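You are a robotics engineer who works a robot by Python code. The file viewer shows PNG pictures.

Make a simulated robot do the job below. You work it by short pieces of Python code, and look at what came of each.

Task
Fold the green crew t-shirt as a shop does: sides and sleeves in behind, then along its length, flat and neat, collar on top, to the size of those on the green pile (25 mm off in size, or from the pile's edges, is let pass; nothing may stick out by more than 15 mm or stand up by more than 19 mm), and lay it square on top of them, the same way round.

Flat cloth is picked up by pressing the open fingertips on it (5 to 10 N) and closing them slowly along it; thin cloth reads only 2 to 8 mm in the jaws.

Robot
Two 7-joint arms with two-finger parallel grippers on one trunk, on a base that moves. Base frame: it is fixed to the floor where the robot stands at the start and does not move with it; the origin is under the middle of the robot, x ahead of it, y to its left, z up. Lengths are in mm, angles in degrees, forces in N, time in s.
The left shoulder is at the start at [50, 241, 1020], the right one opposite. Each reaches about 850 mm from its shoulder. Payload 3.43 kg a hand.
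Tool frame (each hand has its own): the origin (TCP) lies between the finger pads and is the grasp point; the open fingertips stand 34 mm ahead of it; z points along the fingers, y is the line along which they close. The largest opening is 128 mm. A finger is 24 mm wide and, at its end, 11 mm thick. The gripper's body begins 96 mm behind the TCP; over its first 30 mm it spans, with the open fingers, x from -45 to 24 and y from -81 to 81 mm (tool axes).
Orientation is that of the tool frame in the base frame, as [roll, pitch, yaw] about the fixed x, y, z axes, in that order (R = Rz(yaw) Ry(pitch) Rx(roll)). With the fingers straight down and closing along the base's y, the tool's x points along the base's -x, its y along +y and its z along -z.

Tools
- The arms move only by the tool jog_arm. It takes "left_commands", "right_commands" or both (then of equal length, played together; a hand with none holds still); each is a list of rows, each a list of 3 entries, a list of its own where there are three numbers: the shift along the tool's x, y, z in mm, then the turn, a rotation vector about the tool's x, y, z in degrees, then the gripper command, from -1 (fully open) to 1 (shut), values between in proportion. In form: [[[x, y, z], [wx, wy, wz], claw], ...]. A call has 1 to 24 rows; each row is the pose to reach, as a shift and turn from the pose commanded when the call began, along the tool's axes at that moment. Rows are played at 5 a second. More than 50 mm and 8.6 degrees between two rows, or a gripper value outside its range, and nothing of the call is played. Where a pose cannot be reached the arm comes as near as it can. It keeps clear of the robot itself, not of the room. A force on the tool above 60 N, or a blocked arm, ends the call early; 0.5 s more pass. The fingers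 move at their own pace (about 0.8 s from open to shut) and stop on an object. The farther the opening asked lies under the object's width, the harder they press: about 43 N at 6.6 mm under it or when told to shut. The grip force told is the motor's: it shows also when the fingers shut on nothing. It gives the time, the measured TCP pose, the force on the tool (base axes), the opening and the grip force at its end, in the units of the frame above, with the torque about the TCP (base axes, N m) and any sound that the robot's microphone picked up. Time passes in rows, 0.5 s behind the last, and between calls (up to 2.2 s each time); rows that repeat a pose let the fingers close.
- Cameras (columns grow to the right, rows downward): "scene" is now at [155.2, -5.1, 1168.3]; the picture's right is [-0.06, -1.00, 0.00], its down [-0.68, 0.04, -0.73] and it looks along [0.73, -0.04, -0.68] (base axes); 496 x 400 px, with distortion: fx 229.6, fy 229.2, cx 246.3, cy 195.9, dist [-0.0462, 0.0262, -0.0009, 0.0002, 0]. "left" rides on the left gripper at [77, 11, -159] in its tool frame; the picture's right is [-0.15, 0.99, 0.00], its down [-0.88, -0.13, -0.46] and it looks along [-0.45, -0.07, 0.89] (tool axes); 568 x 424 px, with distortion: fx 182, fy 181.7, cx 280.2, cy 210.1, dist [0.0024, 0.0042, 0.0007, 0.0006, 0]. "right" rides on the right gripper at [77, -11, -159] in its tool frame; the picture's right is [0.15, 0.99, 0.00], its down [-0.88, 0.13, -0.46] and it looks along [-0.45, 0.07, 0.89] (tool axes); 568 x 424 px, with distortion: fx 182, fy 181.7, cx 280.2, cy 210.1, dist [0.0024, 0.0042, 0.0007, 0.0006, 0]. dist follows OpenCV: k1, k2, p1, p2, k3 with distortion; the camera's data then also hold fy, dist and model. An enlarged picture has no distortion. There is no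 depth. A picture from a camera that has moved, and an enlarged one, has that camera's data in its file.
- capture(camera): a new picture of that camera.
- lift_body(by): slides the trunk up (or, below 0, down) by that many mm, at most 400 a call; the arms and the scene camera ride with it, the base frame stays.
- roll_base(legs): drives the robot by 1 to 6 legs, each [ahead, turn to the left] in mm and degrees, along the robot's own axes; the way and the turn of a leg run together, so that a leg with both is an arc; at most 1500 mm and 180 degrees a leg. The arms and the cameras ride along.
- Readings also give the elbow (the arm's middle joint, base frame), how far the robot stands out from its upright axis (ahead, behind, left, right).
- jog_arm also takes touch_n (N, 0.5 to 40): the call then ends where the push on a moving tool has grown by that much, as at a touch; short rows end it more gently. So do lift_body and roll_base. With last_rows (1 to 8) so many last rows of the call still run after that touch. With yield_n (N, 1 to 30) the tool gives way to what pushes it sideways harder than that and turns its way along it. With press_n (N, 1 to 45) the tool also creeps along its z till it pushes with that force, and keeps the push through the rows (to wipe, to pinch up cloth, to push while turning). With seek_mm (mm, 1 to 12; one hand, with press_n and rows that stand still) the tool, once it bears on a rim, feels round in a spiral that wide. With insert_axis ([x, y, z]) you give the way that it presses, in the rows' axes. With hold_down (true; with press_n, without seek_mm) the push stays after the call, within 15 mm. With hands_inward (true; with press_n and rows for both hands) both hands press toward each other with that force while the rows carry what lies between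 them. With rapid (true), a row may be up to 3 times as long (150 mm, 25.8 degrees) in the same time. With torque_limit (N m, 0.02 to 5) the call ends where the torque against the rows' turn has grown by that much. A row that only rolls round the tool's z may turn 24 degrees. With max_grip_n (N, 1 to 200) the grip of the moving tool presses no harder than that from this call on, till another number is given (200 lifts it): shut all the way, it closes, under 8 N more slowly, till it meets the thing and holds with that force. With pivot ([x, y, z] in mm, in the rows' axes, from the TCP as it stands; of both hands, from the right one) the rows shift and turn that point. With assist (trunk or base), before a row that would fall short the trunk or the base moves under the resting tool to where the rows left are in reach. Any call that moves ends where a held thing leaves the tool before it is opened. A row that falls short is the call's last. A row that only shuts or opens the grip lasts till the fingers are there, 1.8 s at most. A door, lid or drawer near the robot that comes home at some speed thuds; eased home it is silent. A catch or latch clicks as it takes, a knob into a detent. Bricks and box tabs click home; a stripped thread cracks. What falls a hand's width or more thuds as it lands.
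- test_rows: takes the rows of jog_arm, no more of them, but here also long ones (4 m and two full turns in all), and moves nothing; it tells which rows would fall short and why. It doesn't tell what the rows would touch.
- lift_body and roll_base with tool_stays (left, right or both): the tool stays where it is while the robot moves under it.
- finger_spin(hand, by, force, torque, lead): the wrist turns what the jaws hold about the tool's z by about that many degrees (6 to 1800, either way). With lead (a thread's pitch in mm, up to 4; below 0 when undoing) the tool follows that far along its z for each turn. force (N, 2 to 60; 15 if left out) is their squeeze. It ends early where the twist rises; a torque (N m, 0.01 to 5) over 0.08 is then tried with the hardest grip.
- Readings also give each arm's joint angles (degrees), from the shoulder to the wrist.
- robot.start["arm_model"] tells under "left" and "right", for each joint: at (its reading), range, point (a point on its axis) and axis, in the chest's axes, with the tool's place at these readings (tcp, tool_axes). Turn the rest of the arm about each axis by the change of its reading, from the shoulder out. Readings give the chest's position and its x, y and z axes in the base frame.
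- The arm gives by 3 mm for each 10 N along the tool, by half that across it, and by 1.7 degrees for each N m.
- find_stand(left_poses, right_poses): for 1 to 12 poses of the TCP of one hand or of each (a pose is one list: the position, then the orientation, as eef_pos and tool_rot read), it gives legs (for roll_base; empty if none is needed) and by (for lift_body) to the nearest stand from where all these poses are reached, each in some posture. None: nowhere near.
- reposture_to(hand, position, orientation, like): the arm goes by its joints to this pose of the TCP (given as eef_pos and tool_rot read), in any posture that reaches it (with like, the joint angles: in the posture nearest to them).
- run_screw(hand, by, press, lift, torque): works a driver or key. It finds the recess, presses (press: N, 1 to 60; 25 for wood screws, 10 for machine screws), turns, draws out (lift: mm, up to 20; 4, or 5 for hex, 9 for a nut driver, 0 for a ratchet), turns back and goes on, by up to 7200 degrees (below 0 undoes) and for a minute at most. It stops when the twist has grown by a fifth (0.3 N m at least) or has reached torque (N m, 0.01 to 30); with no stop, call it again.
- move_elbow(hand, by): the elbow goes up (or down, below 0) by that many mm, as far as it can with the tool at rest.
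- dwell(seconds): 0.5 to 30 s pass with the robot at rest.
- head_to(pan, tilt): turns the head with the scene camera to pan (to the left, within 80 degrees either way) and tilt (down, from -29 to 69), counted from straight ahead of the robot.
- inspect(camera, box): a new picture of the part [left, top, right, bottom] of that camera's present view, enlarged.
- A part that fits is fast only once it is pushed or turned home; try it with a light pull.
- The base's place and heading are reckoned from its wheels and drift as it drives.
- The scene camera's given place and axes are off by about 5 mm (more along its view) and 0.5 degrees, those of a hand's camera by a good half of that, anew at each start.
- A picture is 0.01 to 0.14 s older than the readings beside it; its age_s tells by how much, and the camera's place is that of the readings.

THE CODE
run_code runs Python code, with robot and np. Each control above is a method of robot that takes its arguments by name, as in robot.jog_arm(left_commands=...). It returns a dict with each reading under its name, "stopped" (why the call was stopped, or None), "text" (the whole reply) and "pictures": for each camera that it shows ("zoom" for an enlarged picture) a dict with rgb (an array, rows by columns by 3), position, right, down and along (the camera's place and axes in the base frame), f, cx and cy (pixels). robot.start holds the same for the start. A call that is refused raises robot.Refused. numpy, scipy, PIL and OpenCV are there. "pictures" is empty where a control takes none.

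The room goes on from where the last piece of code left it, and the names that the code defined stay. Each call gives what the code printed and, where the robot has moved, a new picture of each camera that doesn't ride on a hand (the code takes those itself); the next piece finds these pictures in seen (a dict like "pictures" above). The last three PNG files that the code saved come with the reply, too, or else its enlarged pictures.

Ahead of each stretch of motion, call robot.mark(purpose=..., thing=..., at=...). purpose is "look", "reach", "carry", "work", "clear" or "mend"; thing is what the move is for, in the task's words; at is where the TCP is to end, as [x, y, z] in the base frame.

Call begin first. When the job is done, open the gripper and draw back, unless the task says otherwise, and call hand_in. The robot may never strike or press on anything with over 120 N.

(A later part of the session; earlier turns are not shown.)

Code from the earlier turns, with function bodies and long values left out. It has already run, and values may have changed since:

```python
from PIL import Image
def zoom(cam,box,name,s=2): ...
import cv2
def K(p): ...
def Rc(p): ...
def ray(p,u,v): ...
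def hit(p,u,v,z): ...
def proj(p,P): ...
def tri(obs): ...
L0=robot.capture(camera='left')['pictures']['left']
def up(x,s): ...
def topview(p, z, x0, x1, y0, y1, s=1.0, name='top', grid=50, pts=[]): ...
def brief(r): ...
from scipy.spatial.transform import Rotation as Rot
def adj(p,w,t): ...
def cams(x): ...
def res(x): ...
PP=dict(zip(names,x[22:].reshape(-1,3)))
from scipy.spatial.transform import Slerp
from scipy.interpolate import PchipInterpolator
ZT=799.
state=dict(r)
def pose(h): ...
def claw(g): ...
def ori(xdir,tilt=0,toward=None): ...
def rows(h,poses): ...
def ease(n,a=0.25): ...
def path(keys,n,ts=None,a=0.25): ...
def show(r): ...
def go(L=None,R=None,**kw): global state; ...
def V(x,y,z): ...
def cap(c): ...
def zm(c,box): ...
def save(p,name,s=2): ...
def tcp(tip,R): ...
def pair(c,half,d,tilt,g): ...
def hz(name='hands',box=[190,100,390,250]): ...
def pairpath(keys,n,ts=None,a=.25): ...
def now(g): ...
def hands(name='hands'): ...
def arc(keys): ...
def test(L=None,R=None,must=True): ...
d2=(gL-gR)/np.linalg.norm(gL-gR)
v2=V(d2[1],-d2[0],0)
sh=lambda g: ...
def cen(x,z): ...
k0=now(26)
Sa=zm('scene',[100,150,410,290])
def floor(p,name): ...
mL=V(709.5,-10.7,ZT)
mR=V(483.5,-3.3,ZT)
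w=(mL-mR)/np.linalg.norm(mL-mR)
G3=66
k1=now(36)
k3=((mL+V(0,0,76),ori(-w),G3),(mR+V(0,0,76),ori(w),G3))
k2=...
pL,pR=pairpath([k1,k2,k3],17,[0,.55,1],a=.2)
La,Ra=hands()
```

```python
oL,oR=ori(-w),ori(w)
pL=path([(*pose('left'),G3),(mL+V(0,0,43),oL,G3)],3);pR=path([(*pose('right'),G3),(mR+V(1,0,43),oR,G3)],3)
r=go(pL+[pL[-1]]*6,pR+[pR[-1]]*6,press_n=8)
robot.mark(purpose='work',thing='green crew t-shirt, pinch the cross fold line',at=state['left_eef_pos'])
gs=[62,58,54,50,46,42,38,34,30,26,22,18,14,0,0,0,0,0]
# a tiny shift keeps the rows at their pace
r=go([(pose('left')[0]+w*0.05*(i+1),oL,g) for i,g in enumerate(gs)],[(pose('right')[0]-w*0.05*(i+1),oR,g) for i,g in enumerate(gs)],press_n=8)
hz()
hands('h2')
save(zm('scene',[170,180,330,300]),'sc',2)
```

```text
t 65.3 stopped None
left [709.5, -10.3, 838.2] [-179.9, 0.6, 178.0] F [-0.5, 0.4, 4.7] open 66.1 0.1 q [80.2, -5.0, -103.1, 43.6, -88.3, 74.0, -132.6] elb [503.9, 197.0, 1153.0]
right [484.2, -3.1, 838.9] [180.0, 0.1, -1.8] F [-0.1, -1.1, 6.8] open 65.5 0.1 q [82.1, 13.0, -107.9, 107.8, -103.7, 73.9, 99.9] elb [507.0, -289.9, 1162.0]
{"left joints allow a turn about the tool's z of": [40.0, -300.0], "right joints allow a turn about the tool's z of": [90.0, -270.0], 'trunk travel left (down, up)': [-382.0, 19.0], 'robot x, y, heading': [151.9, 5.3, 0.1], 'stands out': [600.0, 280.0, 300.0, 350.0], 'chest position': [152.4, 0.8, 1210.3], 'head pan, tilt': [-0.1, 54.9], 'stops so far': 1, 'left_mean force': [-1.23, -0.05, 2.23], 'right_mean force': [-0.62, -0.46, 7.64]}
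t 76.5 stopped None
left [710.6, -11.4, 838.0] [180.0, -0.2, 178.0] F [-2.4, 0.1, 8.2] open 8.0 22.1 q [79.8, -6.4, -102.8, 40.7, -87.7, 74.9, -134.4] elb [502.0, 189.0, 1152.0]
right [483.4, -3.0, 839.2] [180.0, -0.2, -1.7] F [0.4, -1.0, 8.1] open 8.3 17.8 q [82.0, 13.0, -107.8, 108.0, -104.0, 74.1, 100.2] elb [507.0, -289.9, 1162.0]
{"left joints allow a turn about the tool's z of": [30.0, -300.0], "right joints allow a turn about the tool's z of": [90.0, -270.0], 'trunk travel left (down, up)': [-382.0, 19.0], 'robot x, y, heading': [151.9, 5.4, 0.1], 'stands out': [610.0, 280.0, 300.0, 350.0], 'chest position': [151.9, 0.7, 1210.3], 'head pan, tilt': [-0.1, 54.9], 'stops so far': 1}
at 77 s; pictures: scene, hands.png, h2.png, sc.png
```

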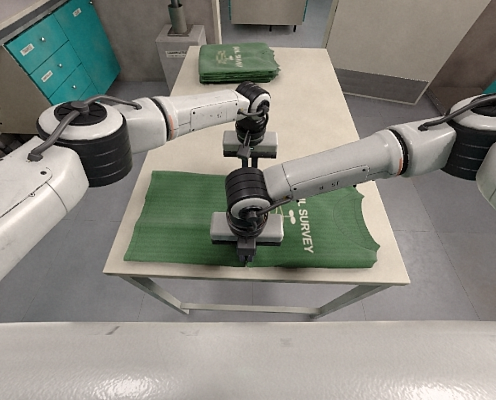

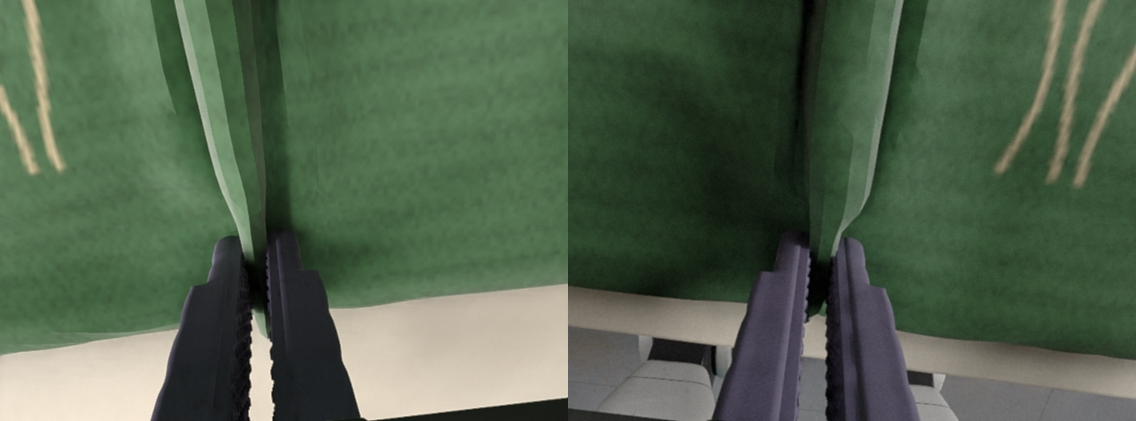

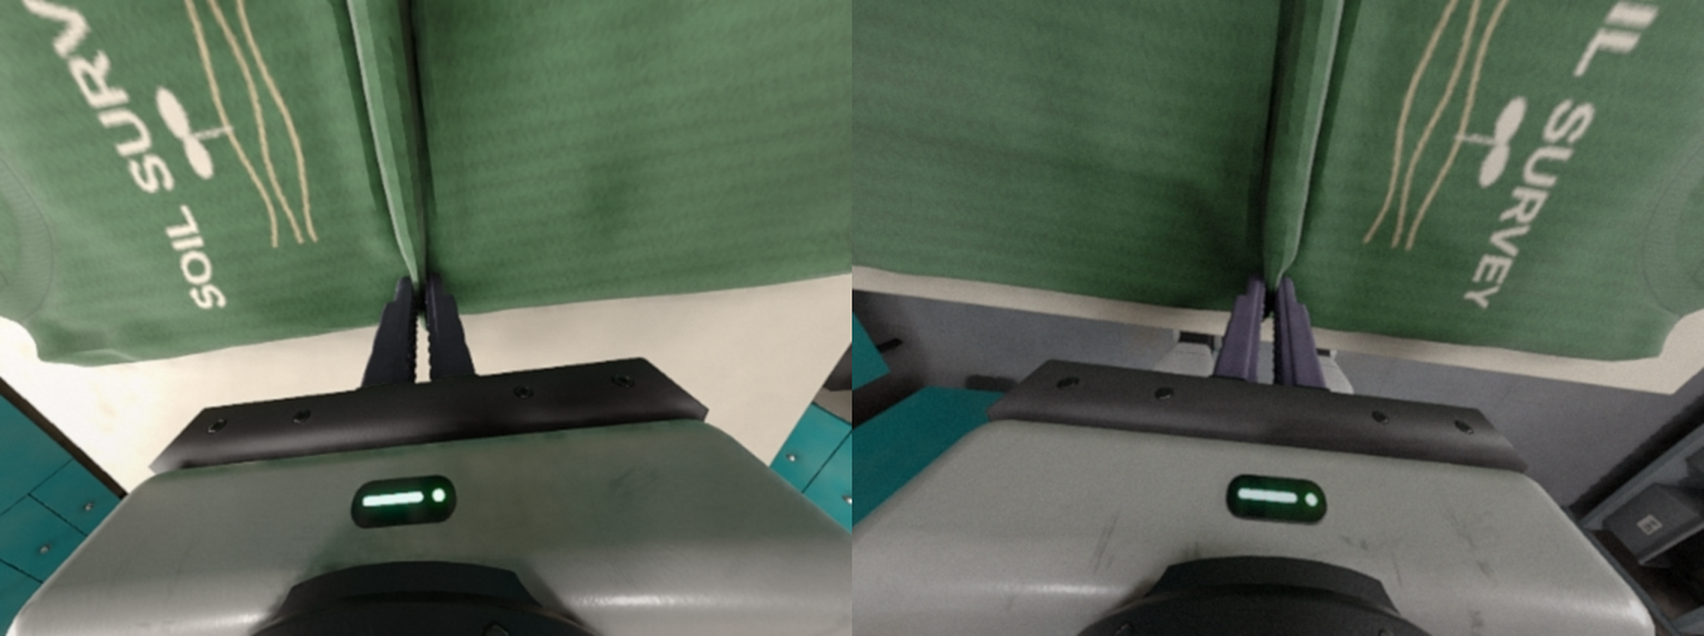

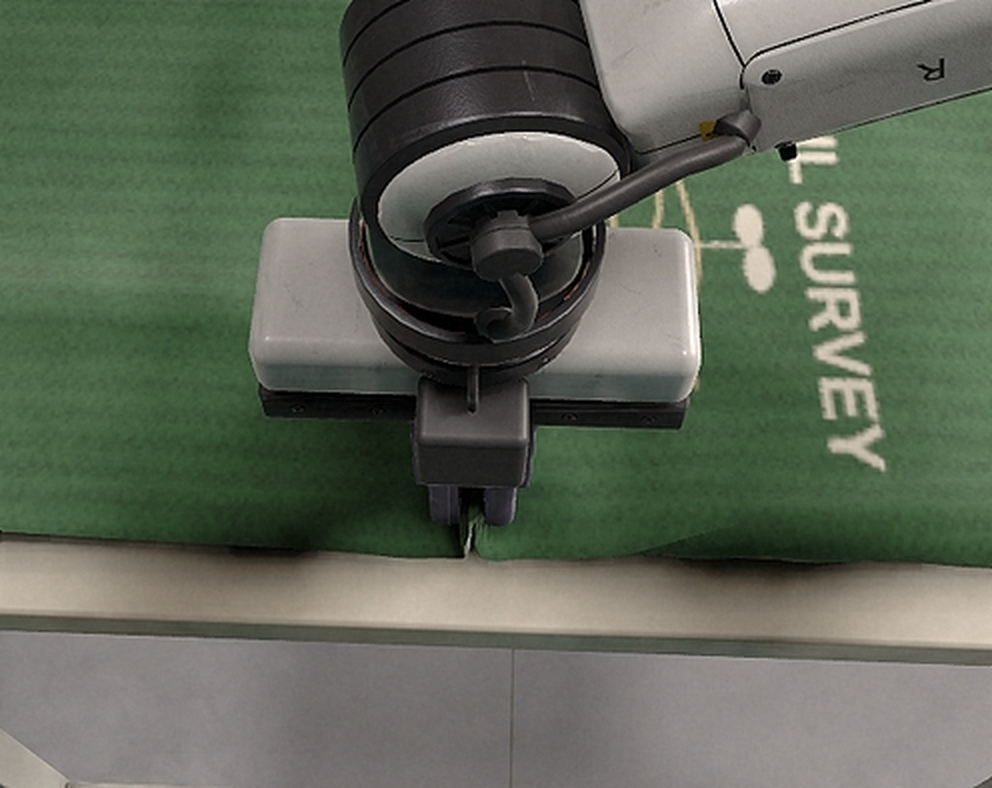

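```python
half=114
def pairA(c,ang,tilt,g=0,half_=None):
    # ang: direction from the right hand to the left one, degrees
    d=V(np.cos(np.radians(ang)),np.sin(np.radians(ang)),0);return pair(c,half_ or half,d,tilt,g)
keys=[now(0),pairA(V(597,12,ZT+180),-1.9,0),pairA(V(592,45,ZT+365),-1.9,0)]
pL,pR=pairpath(keys,22,arc(keys),a=.2)
test(pL,pR,False)
k2=[keys[-1],pairA(V(610,25,ZT+405),40,15),pairA(V(650,0,ZT+420),90,35)]
qL,qR=pairpath(k2,16)
test(pL[3::4]+pL[-1:]+qL,pR[3::4]+pR[-1:]+qR,False)
```

```text
every row is in reach
every row is in reach
at 77 s; pictures: scene
```

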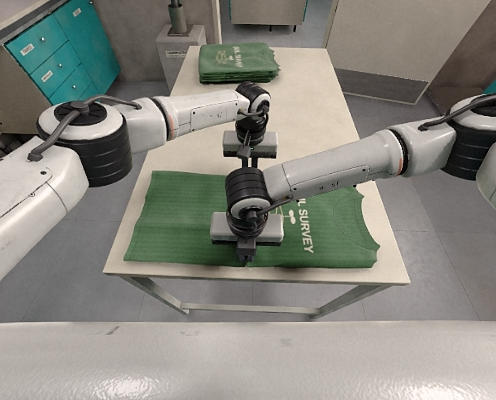

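```python
robot.mark(purpose='work',thing='green crew t-shirt, fold along its length',at=keys[-1][0][0].round().tolist())
r=go(pL,pR)
La,Ra=hands()
save(cap('scene'),'sc',2)
```

```text
t 81.3 stopped None
left [706.2, 42.3, 1193.4] [-180.0, -0.4, 177.9] F [-0.7, 0.5, -0.4] open 7.8 21.4 q [113.0, -0.4, -88.6, 40.2, -75.3, 108.4, -139.0] elb [487.0, 221.0, 1331.0]
right [480.0, 49.6, 1195.1] [179.9, 0.5, -2.3] F [-1.4, -0.7, -1.2] open 7.7 14.1 q [119.2, 4.3, -79.8, 90.2, -59.7, 101.0, 94.1] elb [473.0, -243.0, 1364.0]
{"left joints allow a turn about the tool's z of": [30.0, -320.0], "right joints allow a turn about the tool's z of": [110.0, -270.0], 'trunk travel left (down, up)': [-382.0, 19.0], 'robot x, y, heading': [151.9, 5.3, 0.1], 'stands out': [600.0, 280.0, 290.0, 300.0], 'chest position': [152.9, 0.7, 1209.7], 'head pan, tilt': [-0.1, 54.9], 'stops so far': 1}
at 82 s; pictures: scene, hands.png, sc.png
```

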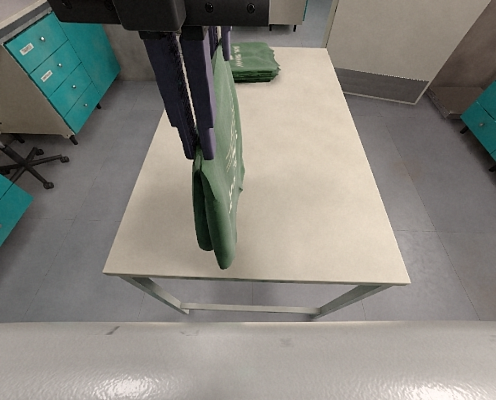

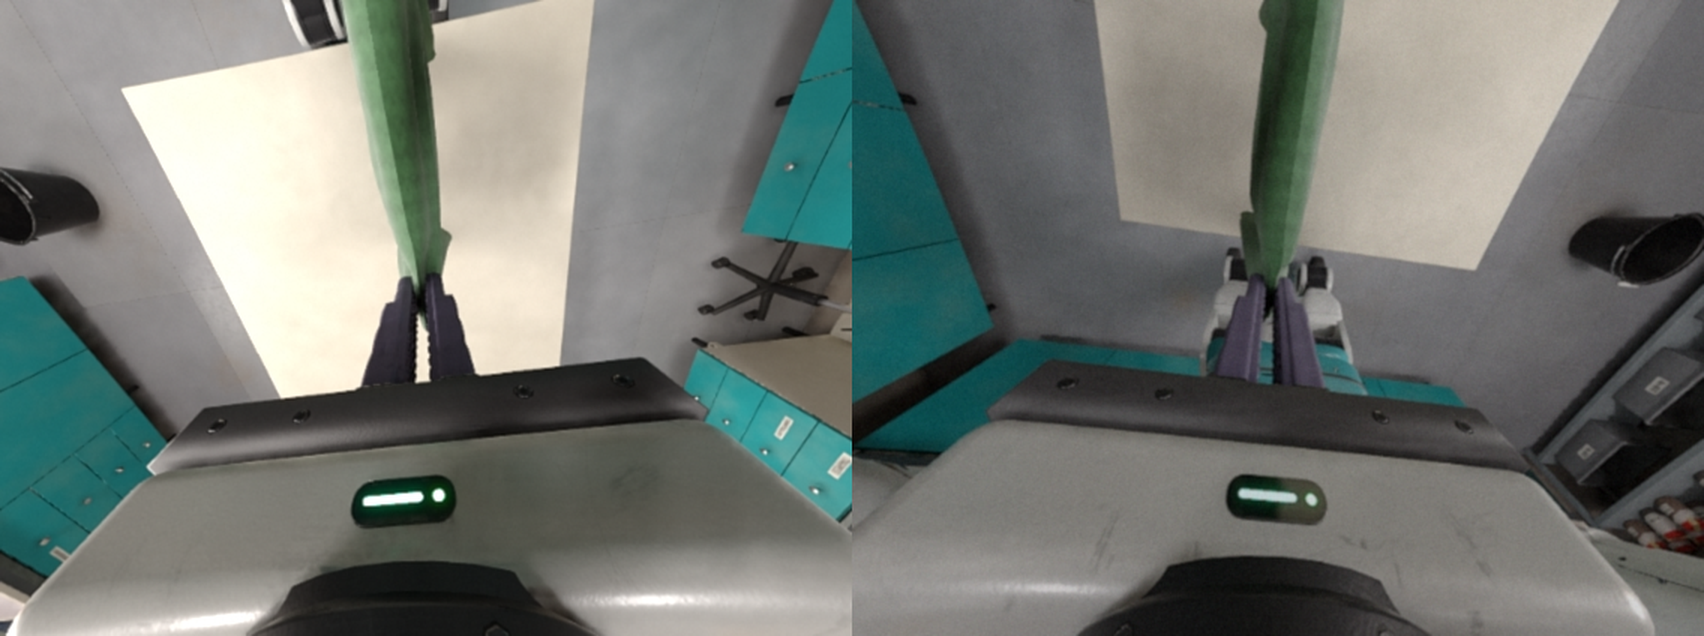

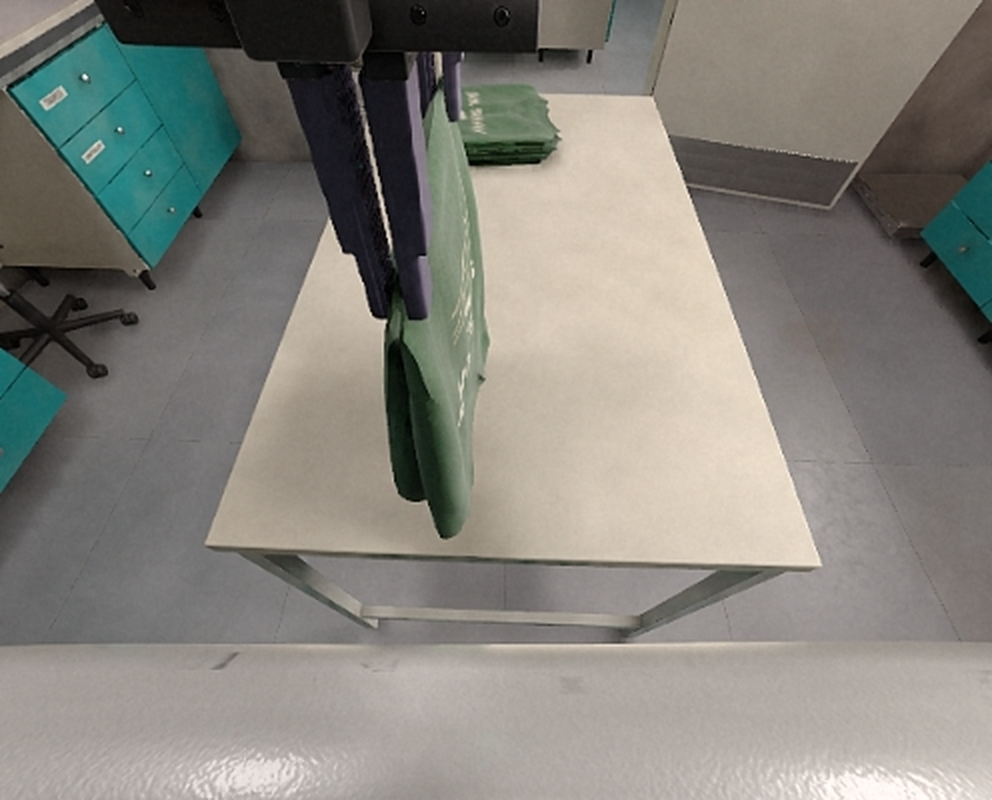

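```python
save(zm('scene',[165,130,275,285]),'z0',2)
keys=[now(0),pairA(V(610,25,ZT+400),42,12),pairA(V(655,0,ZT+420),90,28)]
pL,pR=pairpath(keys,22,a=.3)
# keep the hands' spacing exact along the turn
def pairs(cs,angs,tilts,n,ts=None,a=.25,g=0):
    ts=np.linspace(0,1,len(cs)) if ts is None else ts
    f=PchipInterpolator(ts,np.c_[np.array(cs),angs,tilts]);o=[pairA(f(s)[:3],f(s)[3],f(s)[4],g) for s in ease(n,a)]
    return [k[0] for k in o],[k[1] for k in o]
pL,pR=pairs([V(593,46,ZT+362),V(612,25,ZT+398),V(655,0,ZT+420)],[-1.9,44,90],[0,12,28],22,a=.3)
test(pL,pR)
robot.mark(purpose='carry',thing='folded green crew t-shirt, to the green pile',at=pL[-1][0].round().tolist())
r=go(pL,pR)
La,Ra=hands()
save(cap('scene'),'sc',2)
```

```text
every row is in reach
t 87.1 stopped None
left [638.6, 113.6, 1248.3] [-152.0, 0.2, -89.6] F [-0.5, -1.1, -1.0] open 7.5 20.1 q [128.5, 30.4, -91.7, 98.5, -80.6, 92.5, -21.8] elb [419.0, 383.0, 1382.0]
right [639.3, -114.0, 1249.6] [151.8, 0.0, 90.0] F [-0.7, 0.0, -1.2] open 7.5 13.7 q [127.6, 31.4, -90.3, 99.0, -81.4, 93.5, -22.0] elb [423.0, -384.0, 1378.0]
{"left joints allow a turn about the tool's z of": [150.0, -210.0], "right joints allow a turn about the tool's z of": [210.0, -150.0], 'trunk travel left (down, up)': [-382.0, 19.0], 'robot x, y, heading': [151.9, 5.4, 0.1], 'stands out': [520.0, 280.0, 440.0, 440.0], 'chest position': [153.1, 0.5, 1210.2], 'head pan, tilt': [-0.1, 54.9], 'stops so far': 1}
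at 87 s; pictures: scene, z0.png, hands.png, sc.png
```

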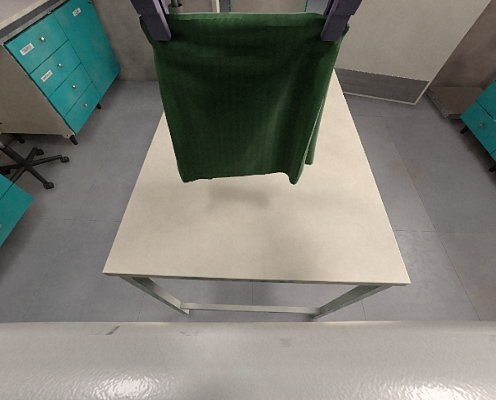

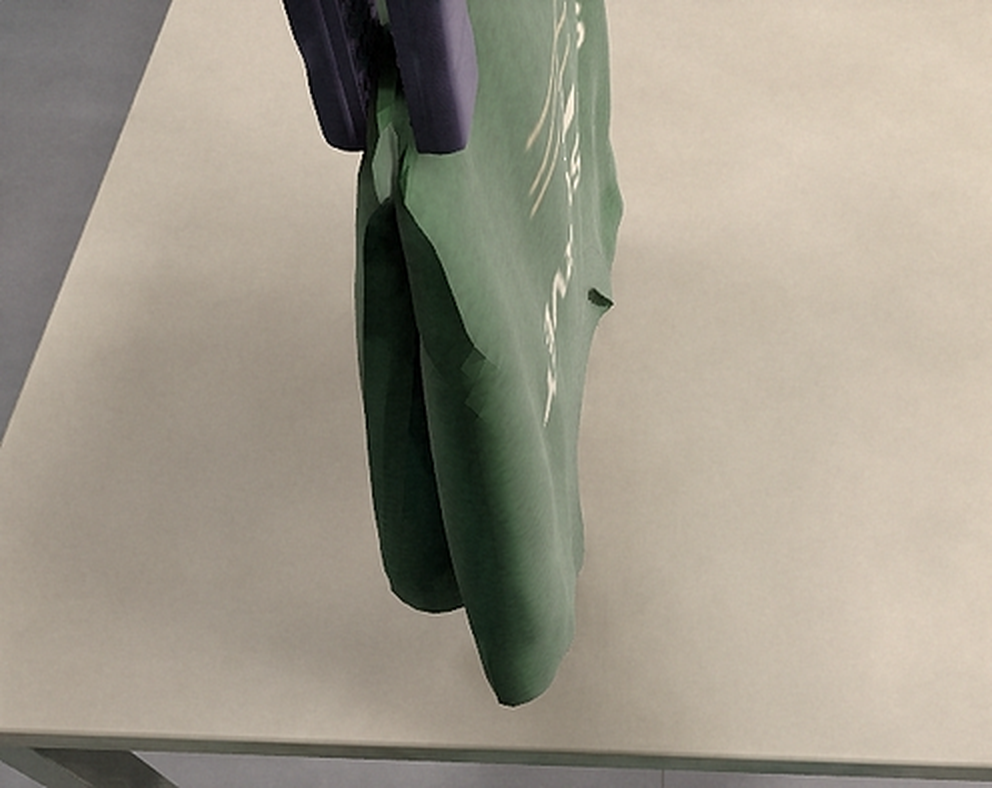

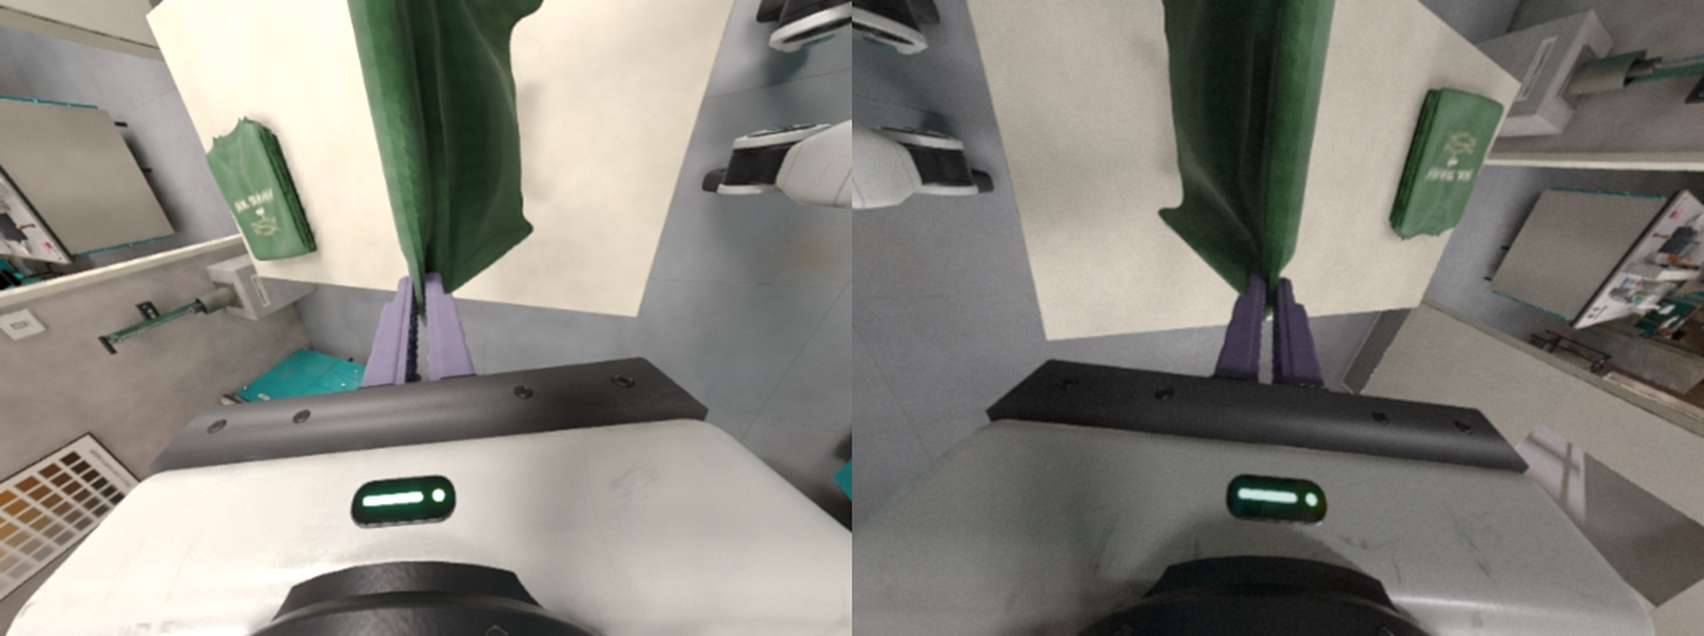

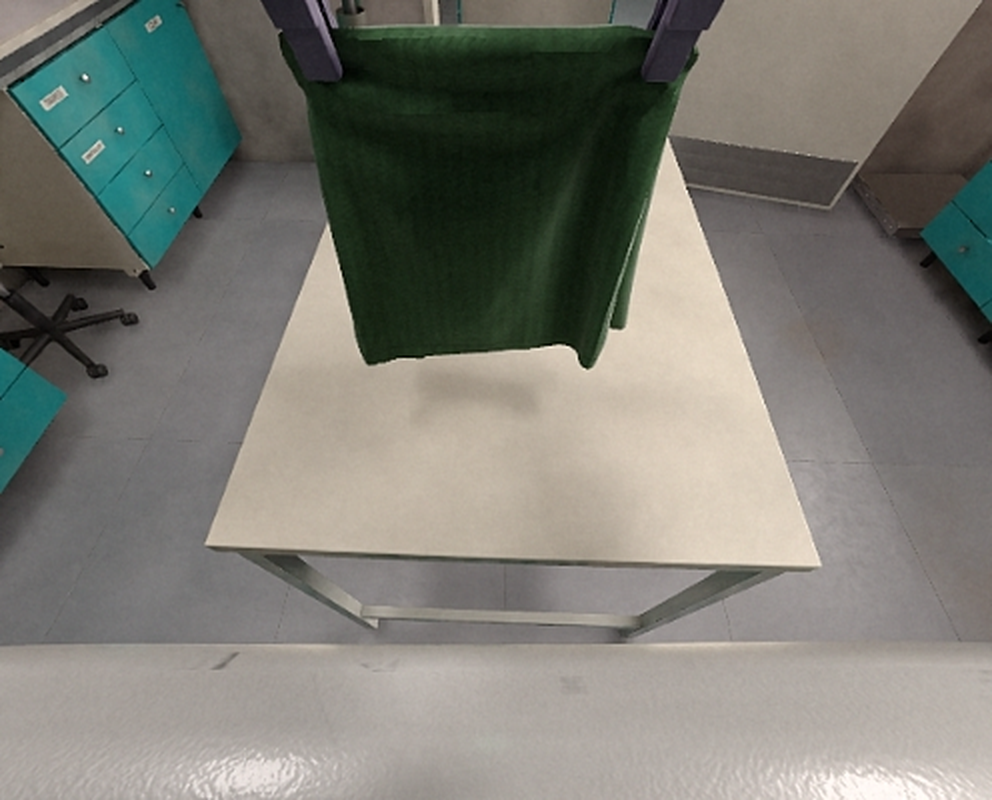

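```python
zs=zm('scene',[135,0,365,200]);save(zs,'z0',2)
zl=zm('left',[220,0,400,210]);zr=zm('right',[180,0,360,210])
Image.fromarray(np.hstack([zl['rgb'],zr['rgb']])).resize((1704,636),Image.LANCZOS).save('hz.png')
Sa=cap('scene')
print(tri([(Sa,up(371,2),up(364,2)),(La,up(533,1.5),up(230,1.5))]))
print(tri([(Sa,up(587,2),up(368,2)),(Ra,up(1159-852,1.5),up(212,1.5))]))
```

```text
(array([618.4 , 139.13, 925.37]), [np.float64(0.19601381797763723), np.float64(0.1960138179776148)])
(array([ 620.6 , -111.47,  917.09]), [np.float64(0.6425949355254079), np.float64(0.6425949355253548)])
at 87 s; pictures: z0.png, hz.png
```

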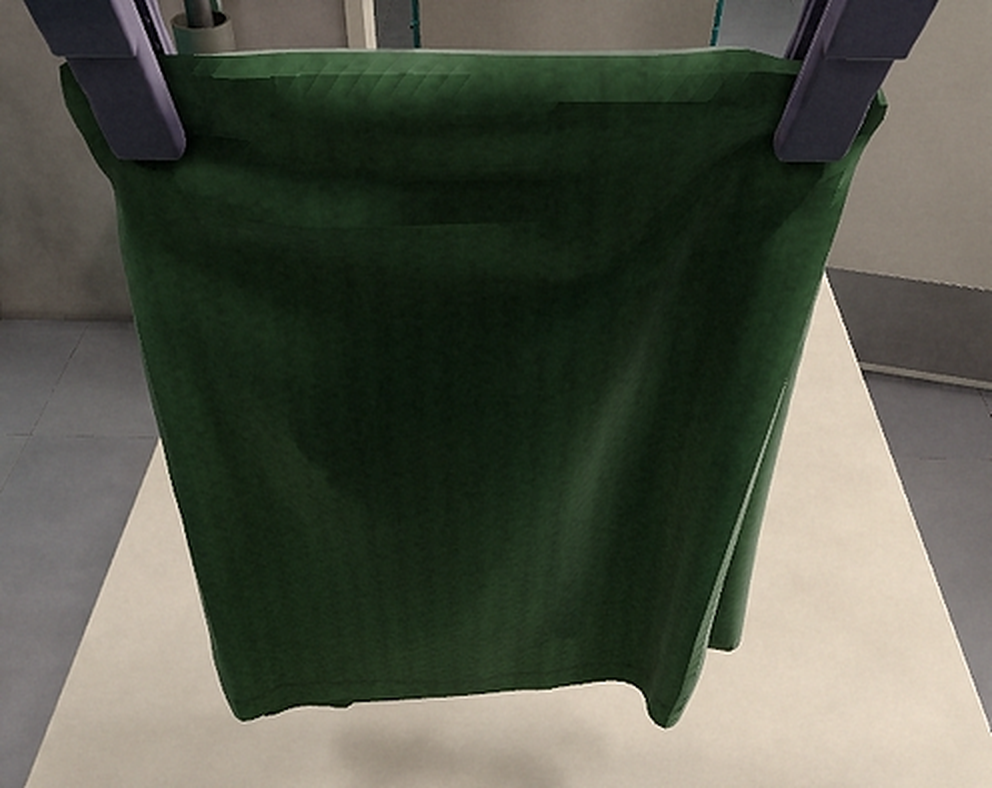

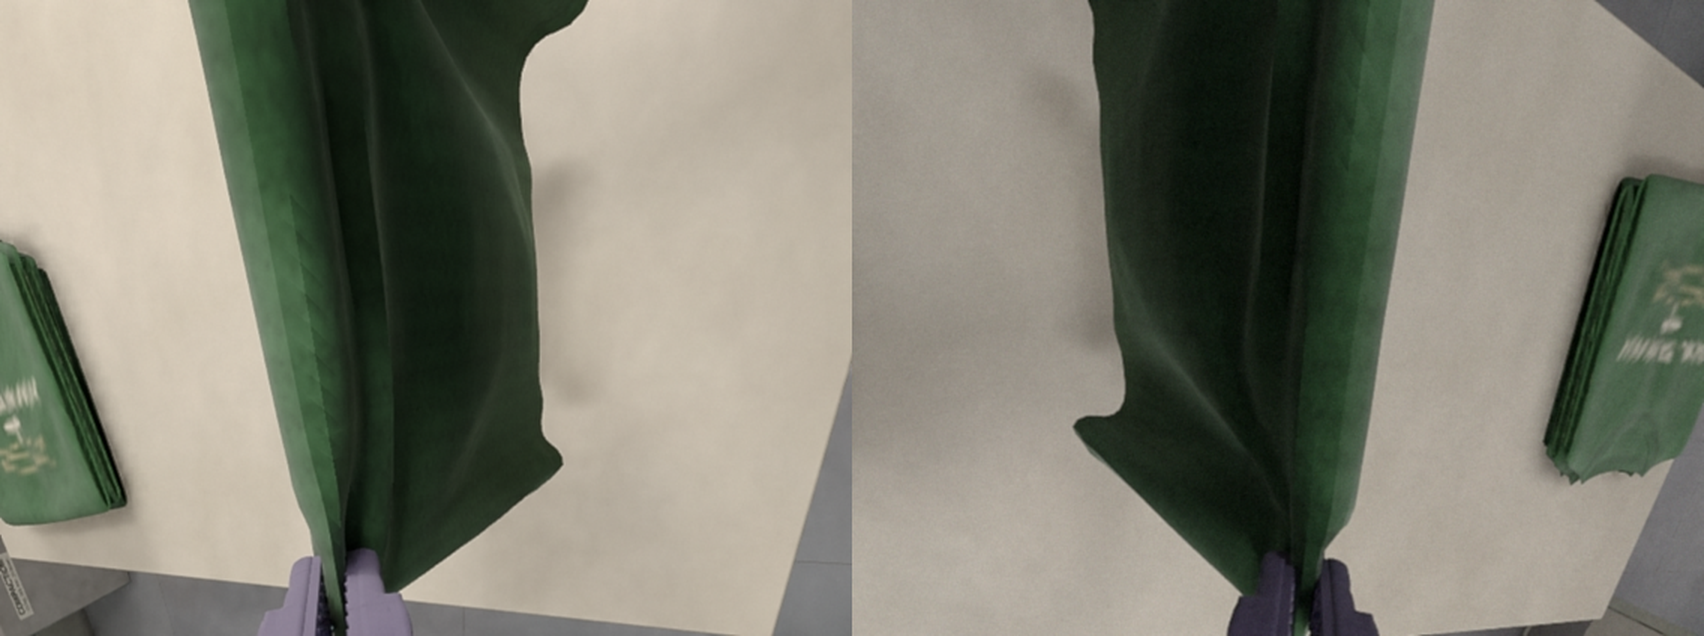

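```python
legs=[[-130,15],[50,75],[400,0],[660,-90],[678,0],[270,-84]]
x,y,h=state['robot x, y, heading']
for a,t in legs:
    c=a*np.sinc(np.radians(t)/2/np.pi);x+=c*np.cos(np.radians(h+t/2));y+=c*np.sin(np.radians(h+t/2));h+=t;print(round(x),round(y),h)
robot.mark(purpose='carry',thing='folded green crew t-shirt, to the green pile',at=[1497,207,1248])
r=robot.roll_base(legs=legs);state=dict(r);show(r)
La,Ra=hands()
save(cap('scene'),'sc',2)
```

```text
23 -12 15.1
52 25 90.1
51 425 90.1
470 846 0.09999999999999432
1148 847 0.09999999999999432
1332 683 -83.9
t 105.0 stopped None
left [1492.1, 236.2, 1248.6] [-151.8, -0.2, -171.8] F [-0.9, 1.7, -1.1] open 7.1 19.0 q [128.3, 30.7, -91.3, 98.6, -80.8, 92.2, -21.9] elb [1729.0, 492.0, 1381.0]
right [1266.8, 204.6, 1249.2] [151.7, 0.0, 8.0] F [0.4, 0.2, -0.3] open 7.3 13.2 q [128.4, 31.5, -91.2, 99.2, -81.0, 92.7, -21.9] elb [968.0, 384.0, 1380.0]
{'trunk travel left (down, up)': [-381.0, 20.0], 'robot x, y, heading': [1313.5, 699.9, -81.6], 'stands out': [520.0, 280.0, 440.0, 440.0], 'chest position': [1312.6, 701.8, 1209.8], 'head pan, tilt': [-0.1, 54.9], 'stops so far': 1, 'cut short': 'leg 4, 6'}
at 106 s; pictures: scene, hands.png, sc.png
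```

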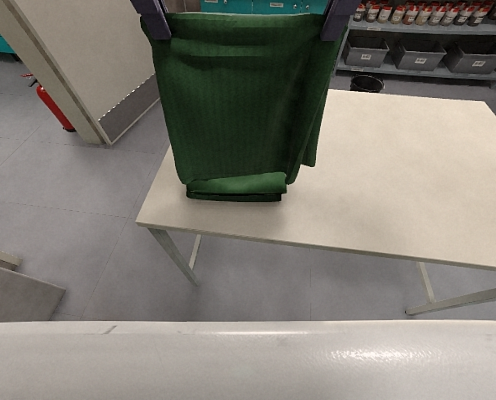

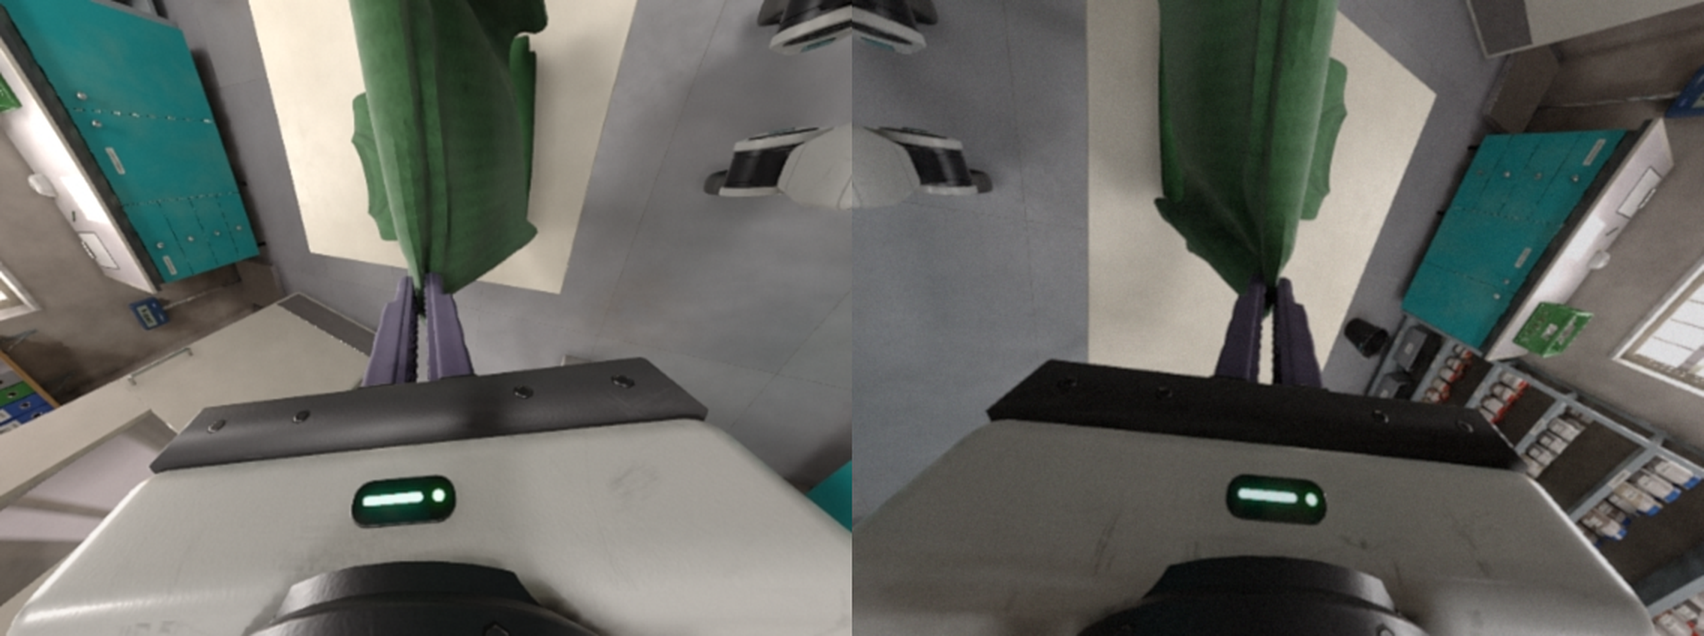

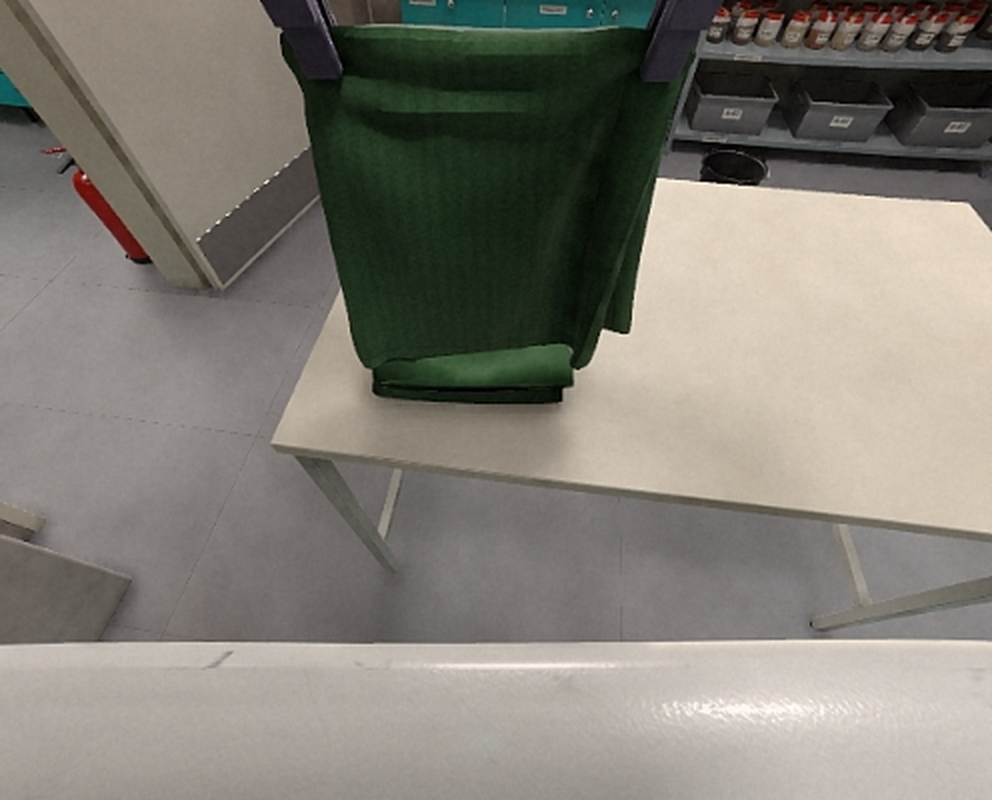

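```python
print(r['text'][-400:])
Sa=cap('scene')
for n,uv in dict(tFL=(272,444),tNR=(968,202),edge=(990,533),edge2=(657,178),pb1=(378,399),pb2=(561,402)).items(): print(n,hit(Sa,up(uv[0],2),up(uv[1],2),ZT).round())
print('L',hit(La,up(559,1.5),up(293,1.5),ZT).round(),hit(La,up(309,1.5),up(252,1.5),ZT).round(),'R',hit(Ra,up(1436-852,1.5),up(96,1.5),ZT).round())
print(PP['tFL'],PP['tFR'],PP['tNR'])
zs=zm('scene',[165,140,325,220]);save(zs,'z0',2)
topview(La,845,1150,1700,-250,350,1.5,'l');topview(Ra,845,1150,1700,-250,350,1.5,'r');
```

```text
1.5, -91.2, 99.2, -81.0, 92.7, -21.9]
right_elbow: [968.0, 384.0, 1380.0]
trunk travel left (down, up): [-381.0, 20.0]
robot x, y, heading: [1313.5, 699.9, -81.6]
stands out: [520.0, 280.0, 440.0, 440.0]
chest position: [1312.6, 701.8, 1209.8]
chest axes: [[0.1436, -0.9896, -0.0001], [0.9896, 0.1436, -0.0002], [0.0003, -0.0001, 1.0]]
head pan, tilt: [-0.1, 54.9]
stops so far: 1
cut short: leg 4, 6
tFL [1663.  321.  799.]
tNR [ 478. -418.  799.]
edge [755. 312. 799.]
edge2 [1111. -409.  799.]
pb1 [1541.  230.  799.]
pb2 [1283.  197.  799.]
L [1662.  319.  799.] [1669. -411.  799.] R [1672. -409.  799.]
[1635.81  299.17  797.98] [1611.95 -427.33  797.96] [ 422.45 -387.67  797.97]
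at 106 s; pictures: z0.png, l.png, r.png
```

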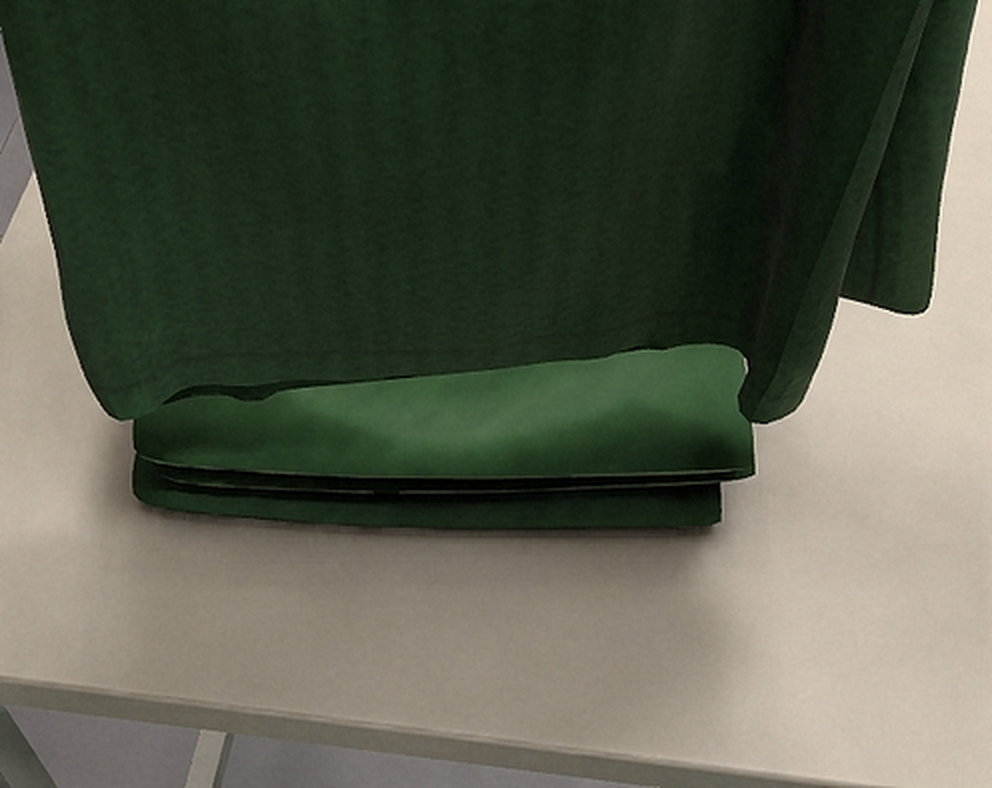

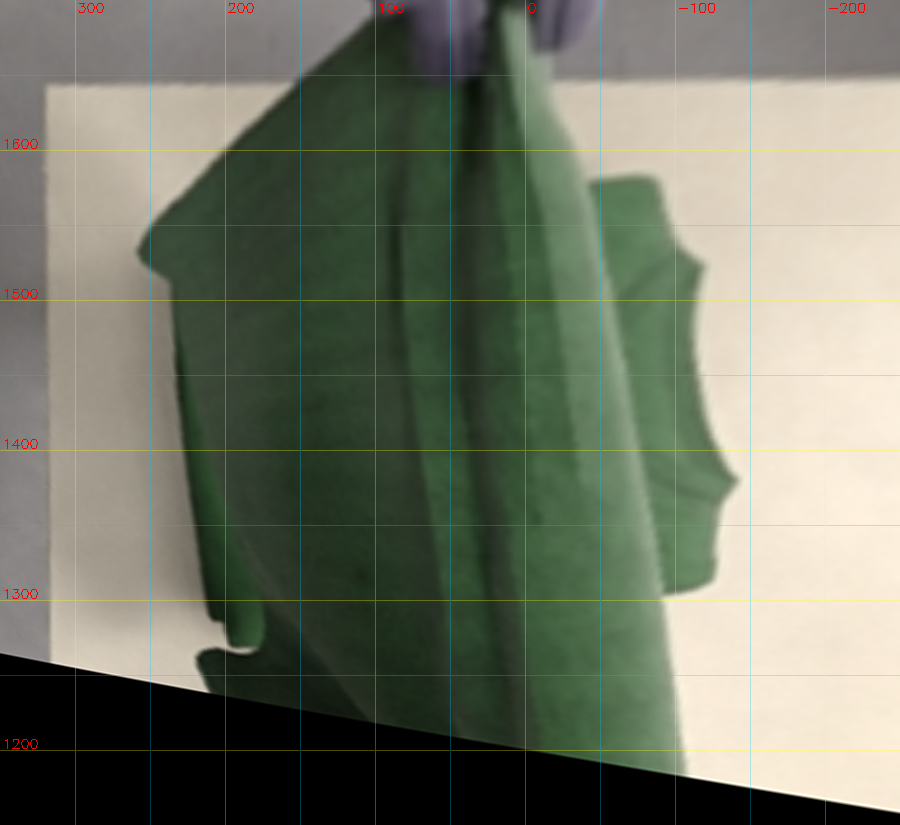

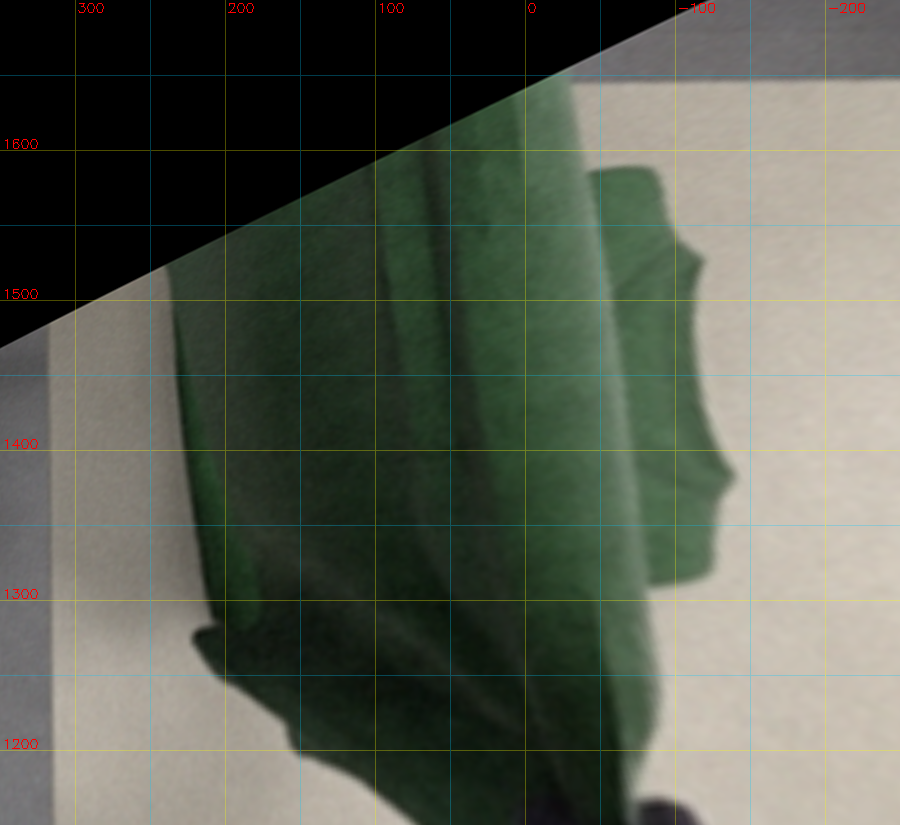

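```python
robot.mark(purpose='carry',thing='folded green crew t-shirt, to the green pile',at=[1560,-95,1245])
r=robot.roll_base(legs=[[110,0]]);state=dict(r);show(r)
F0=V(1410,220,0);ax=V(np.sin(np.radians(6.8)),-np.cos(np.radians(6.8)),0);ang=6.8
def S(s,z,lat=0): return F0+ax*s+V(-ax[1],ax[0],0)*lat+V(0,0,z)
def tips():
    o=[p+R.apply([0,0,34]) for p,R in (pose('left'),pose('right'))];d=o[0]-o[1]
    return (o[0]+o[1])/2,np.degrees(np.arctan2(d[1],d[0])),np.linalg.norm(d)/2
c,a0,h0=tips();print(c,a0,h0)
pL,pR=pairs([c,S(360,1217)],[a0,ang],[28,36],16,a=.35)
qL,qR=pairs([S(360,1217),S(330,1140),S(20,875)],[ang]*3,[36,36,40],8)
test(pL+qL,pR+qR,False)
```

```text
t 107.7 stopped None
left [1508.6, 130.4, 1248.8] [-151.7, -0.2, -171.8] F [-0.3, 2.0, -0.8] open 7.1 18.7 q [128.3, 30.7, -91.3, 98.7, -80.8, 92.2, -21.9] elb [1746.0, 386.0, 1381.0]
right [1283.3, 98.5, 1249.5] [151.6, 0.0, 8.0] F [1.0, 0.0, -0.9] open 7.3 13.0 q [128.4, 31.5, -91.2, 99.2, -81.0, 92.7, -21.9] elb [985.0, 277.0, 1380.0]
{'trunk travel left (down, up)': [-381.0, 20.0], 'robot x, y, heading': [1326.9, 594.3, -82.0], 'stands out': [520.0, 280.0, 440.0, 440.0], 'chest position': [1328.9, 595.8, 1209.8], 'head pan, tilt': [-0.1, 54.9], 'stops so far': 1}
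[1398.17   98.46 1219.23] 8.071981269712465 113.75006581531636
every row is in reach
at 108 s; pictures: scene
```

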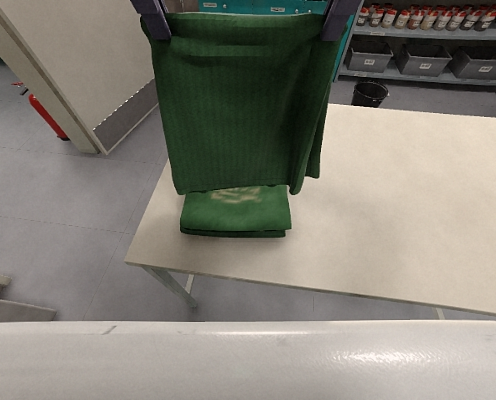

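```python
test(pL,pR)
r=go(pL,pR)
La,Ra=hands()
zs=zm('scene',[150,90,330,250]);save(zs,'z0',2)
Sa=cap('scene');save(Sa,'sc',2)
```

```text
every row is in reach
t 113.7 stopped None
left [1563.5, -105.1, 1243.5] [-144.0, 0.2, -173.2] F [-0.4, 2.4, -1.2] open 7.1 18.5 q [113.9, 7.1, -93.9, 35.8, -92.1, 76.8, -62.1] elb [1634.0, 302.0, 1334.0]
right [1337.4, -131.2, 1243.4] [144.2, 0.0, 6.8] F [-0.8, -0.3, 0.0] open 7.3 13.7 q [114.3, 1.9, -94.8, 33.2, -92.8, 78.1, -56.6] elb [1148.0, 232.0, 1336.0]
{"left joints allow a turn about the tool's z of": [110.0, -230.0], "right joints allow a turn about the tool's z of": [230.0, -110.0], 'trunk travel left (down, up)': [-381.0, 20.0], 'robot x, y, heading': [1326.9, 594.0, -82.0], 'stands out': [760.0, 280.0, 320.0, 300.0], 'chest position': [1329.0, 594.9, 1209.8], 'head pan, tilt': [-0.1, 54.9], 'stops so far': 1}
at 114 s; pictures: scene, hands.png, z0.png, sc.png
```

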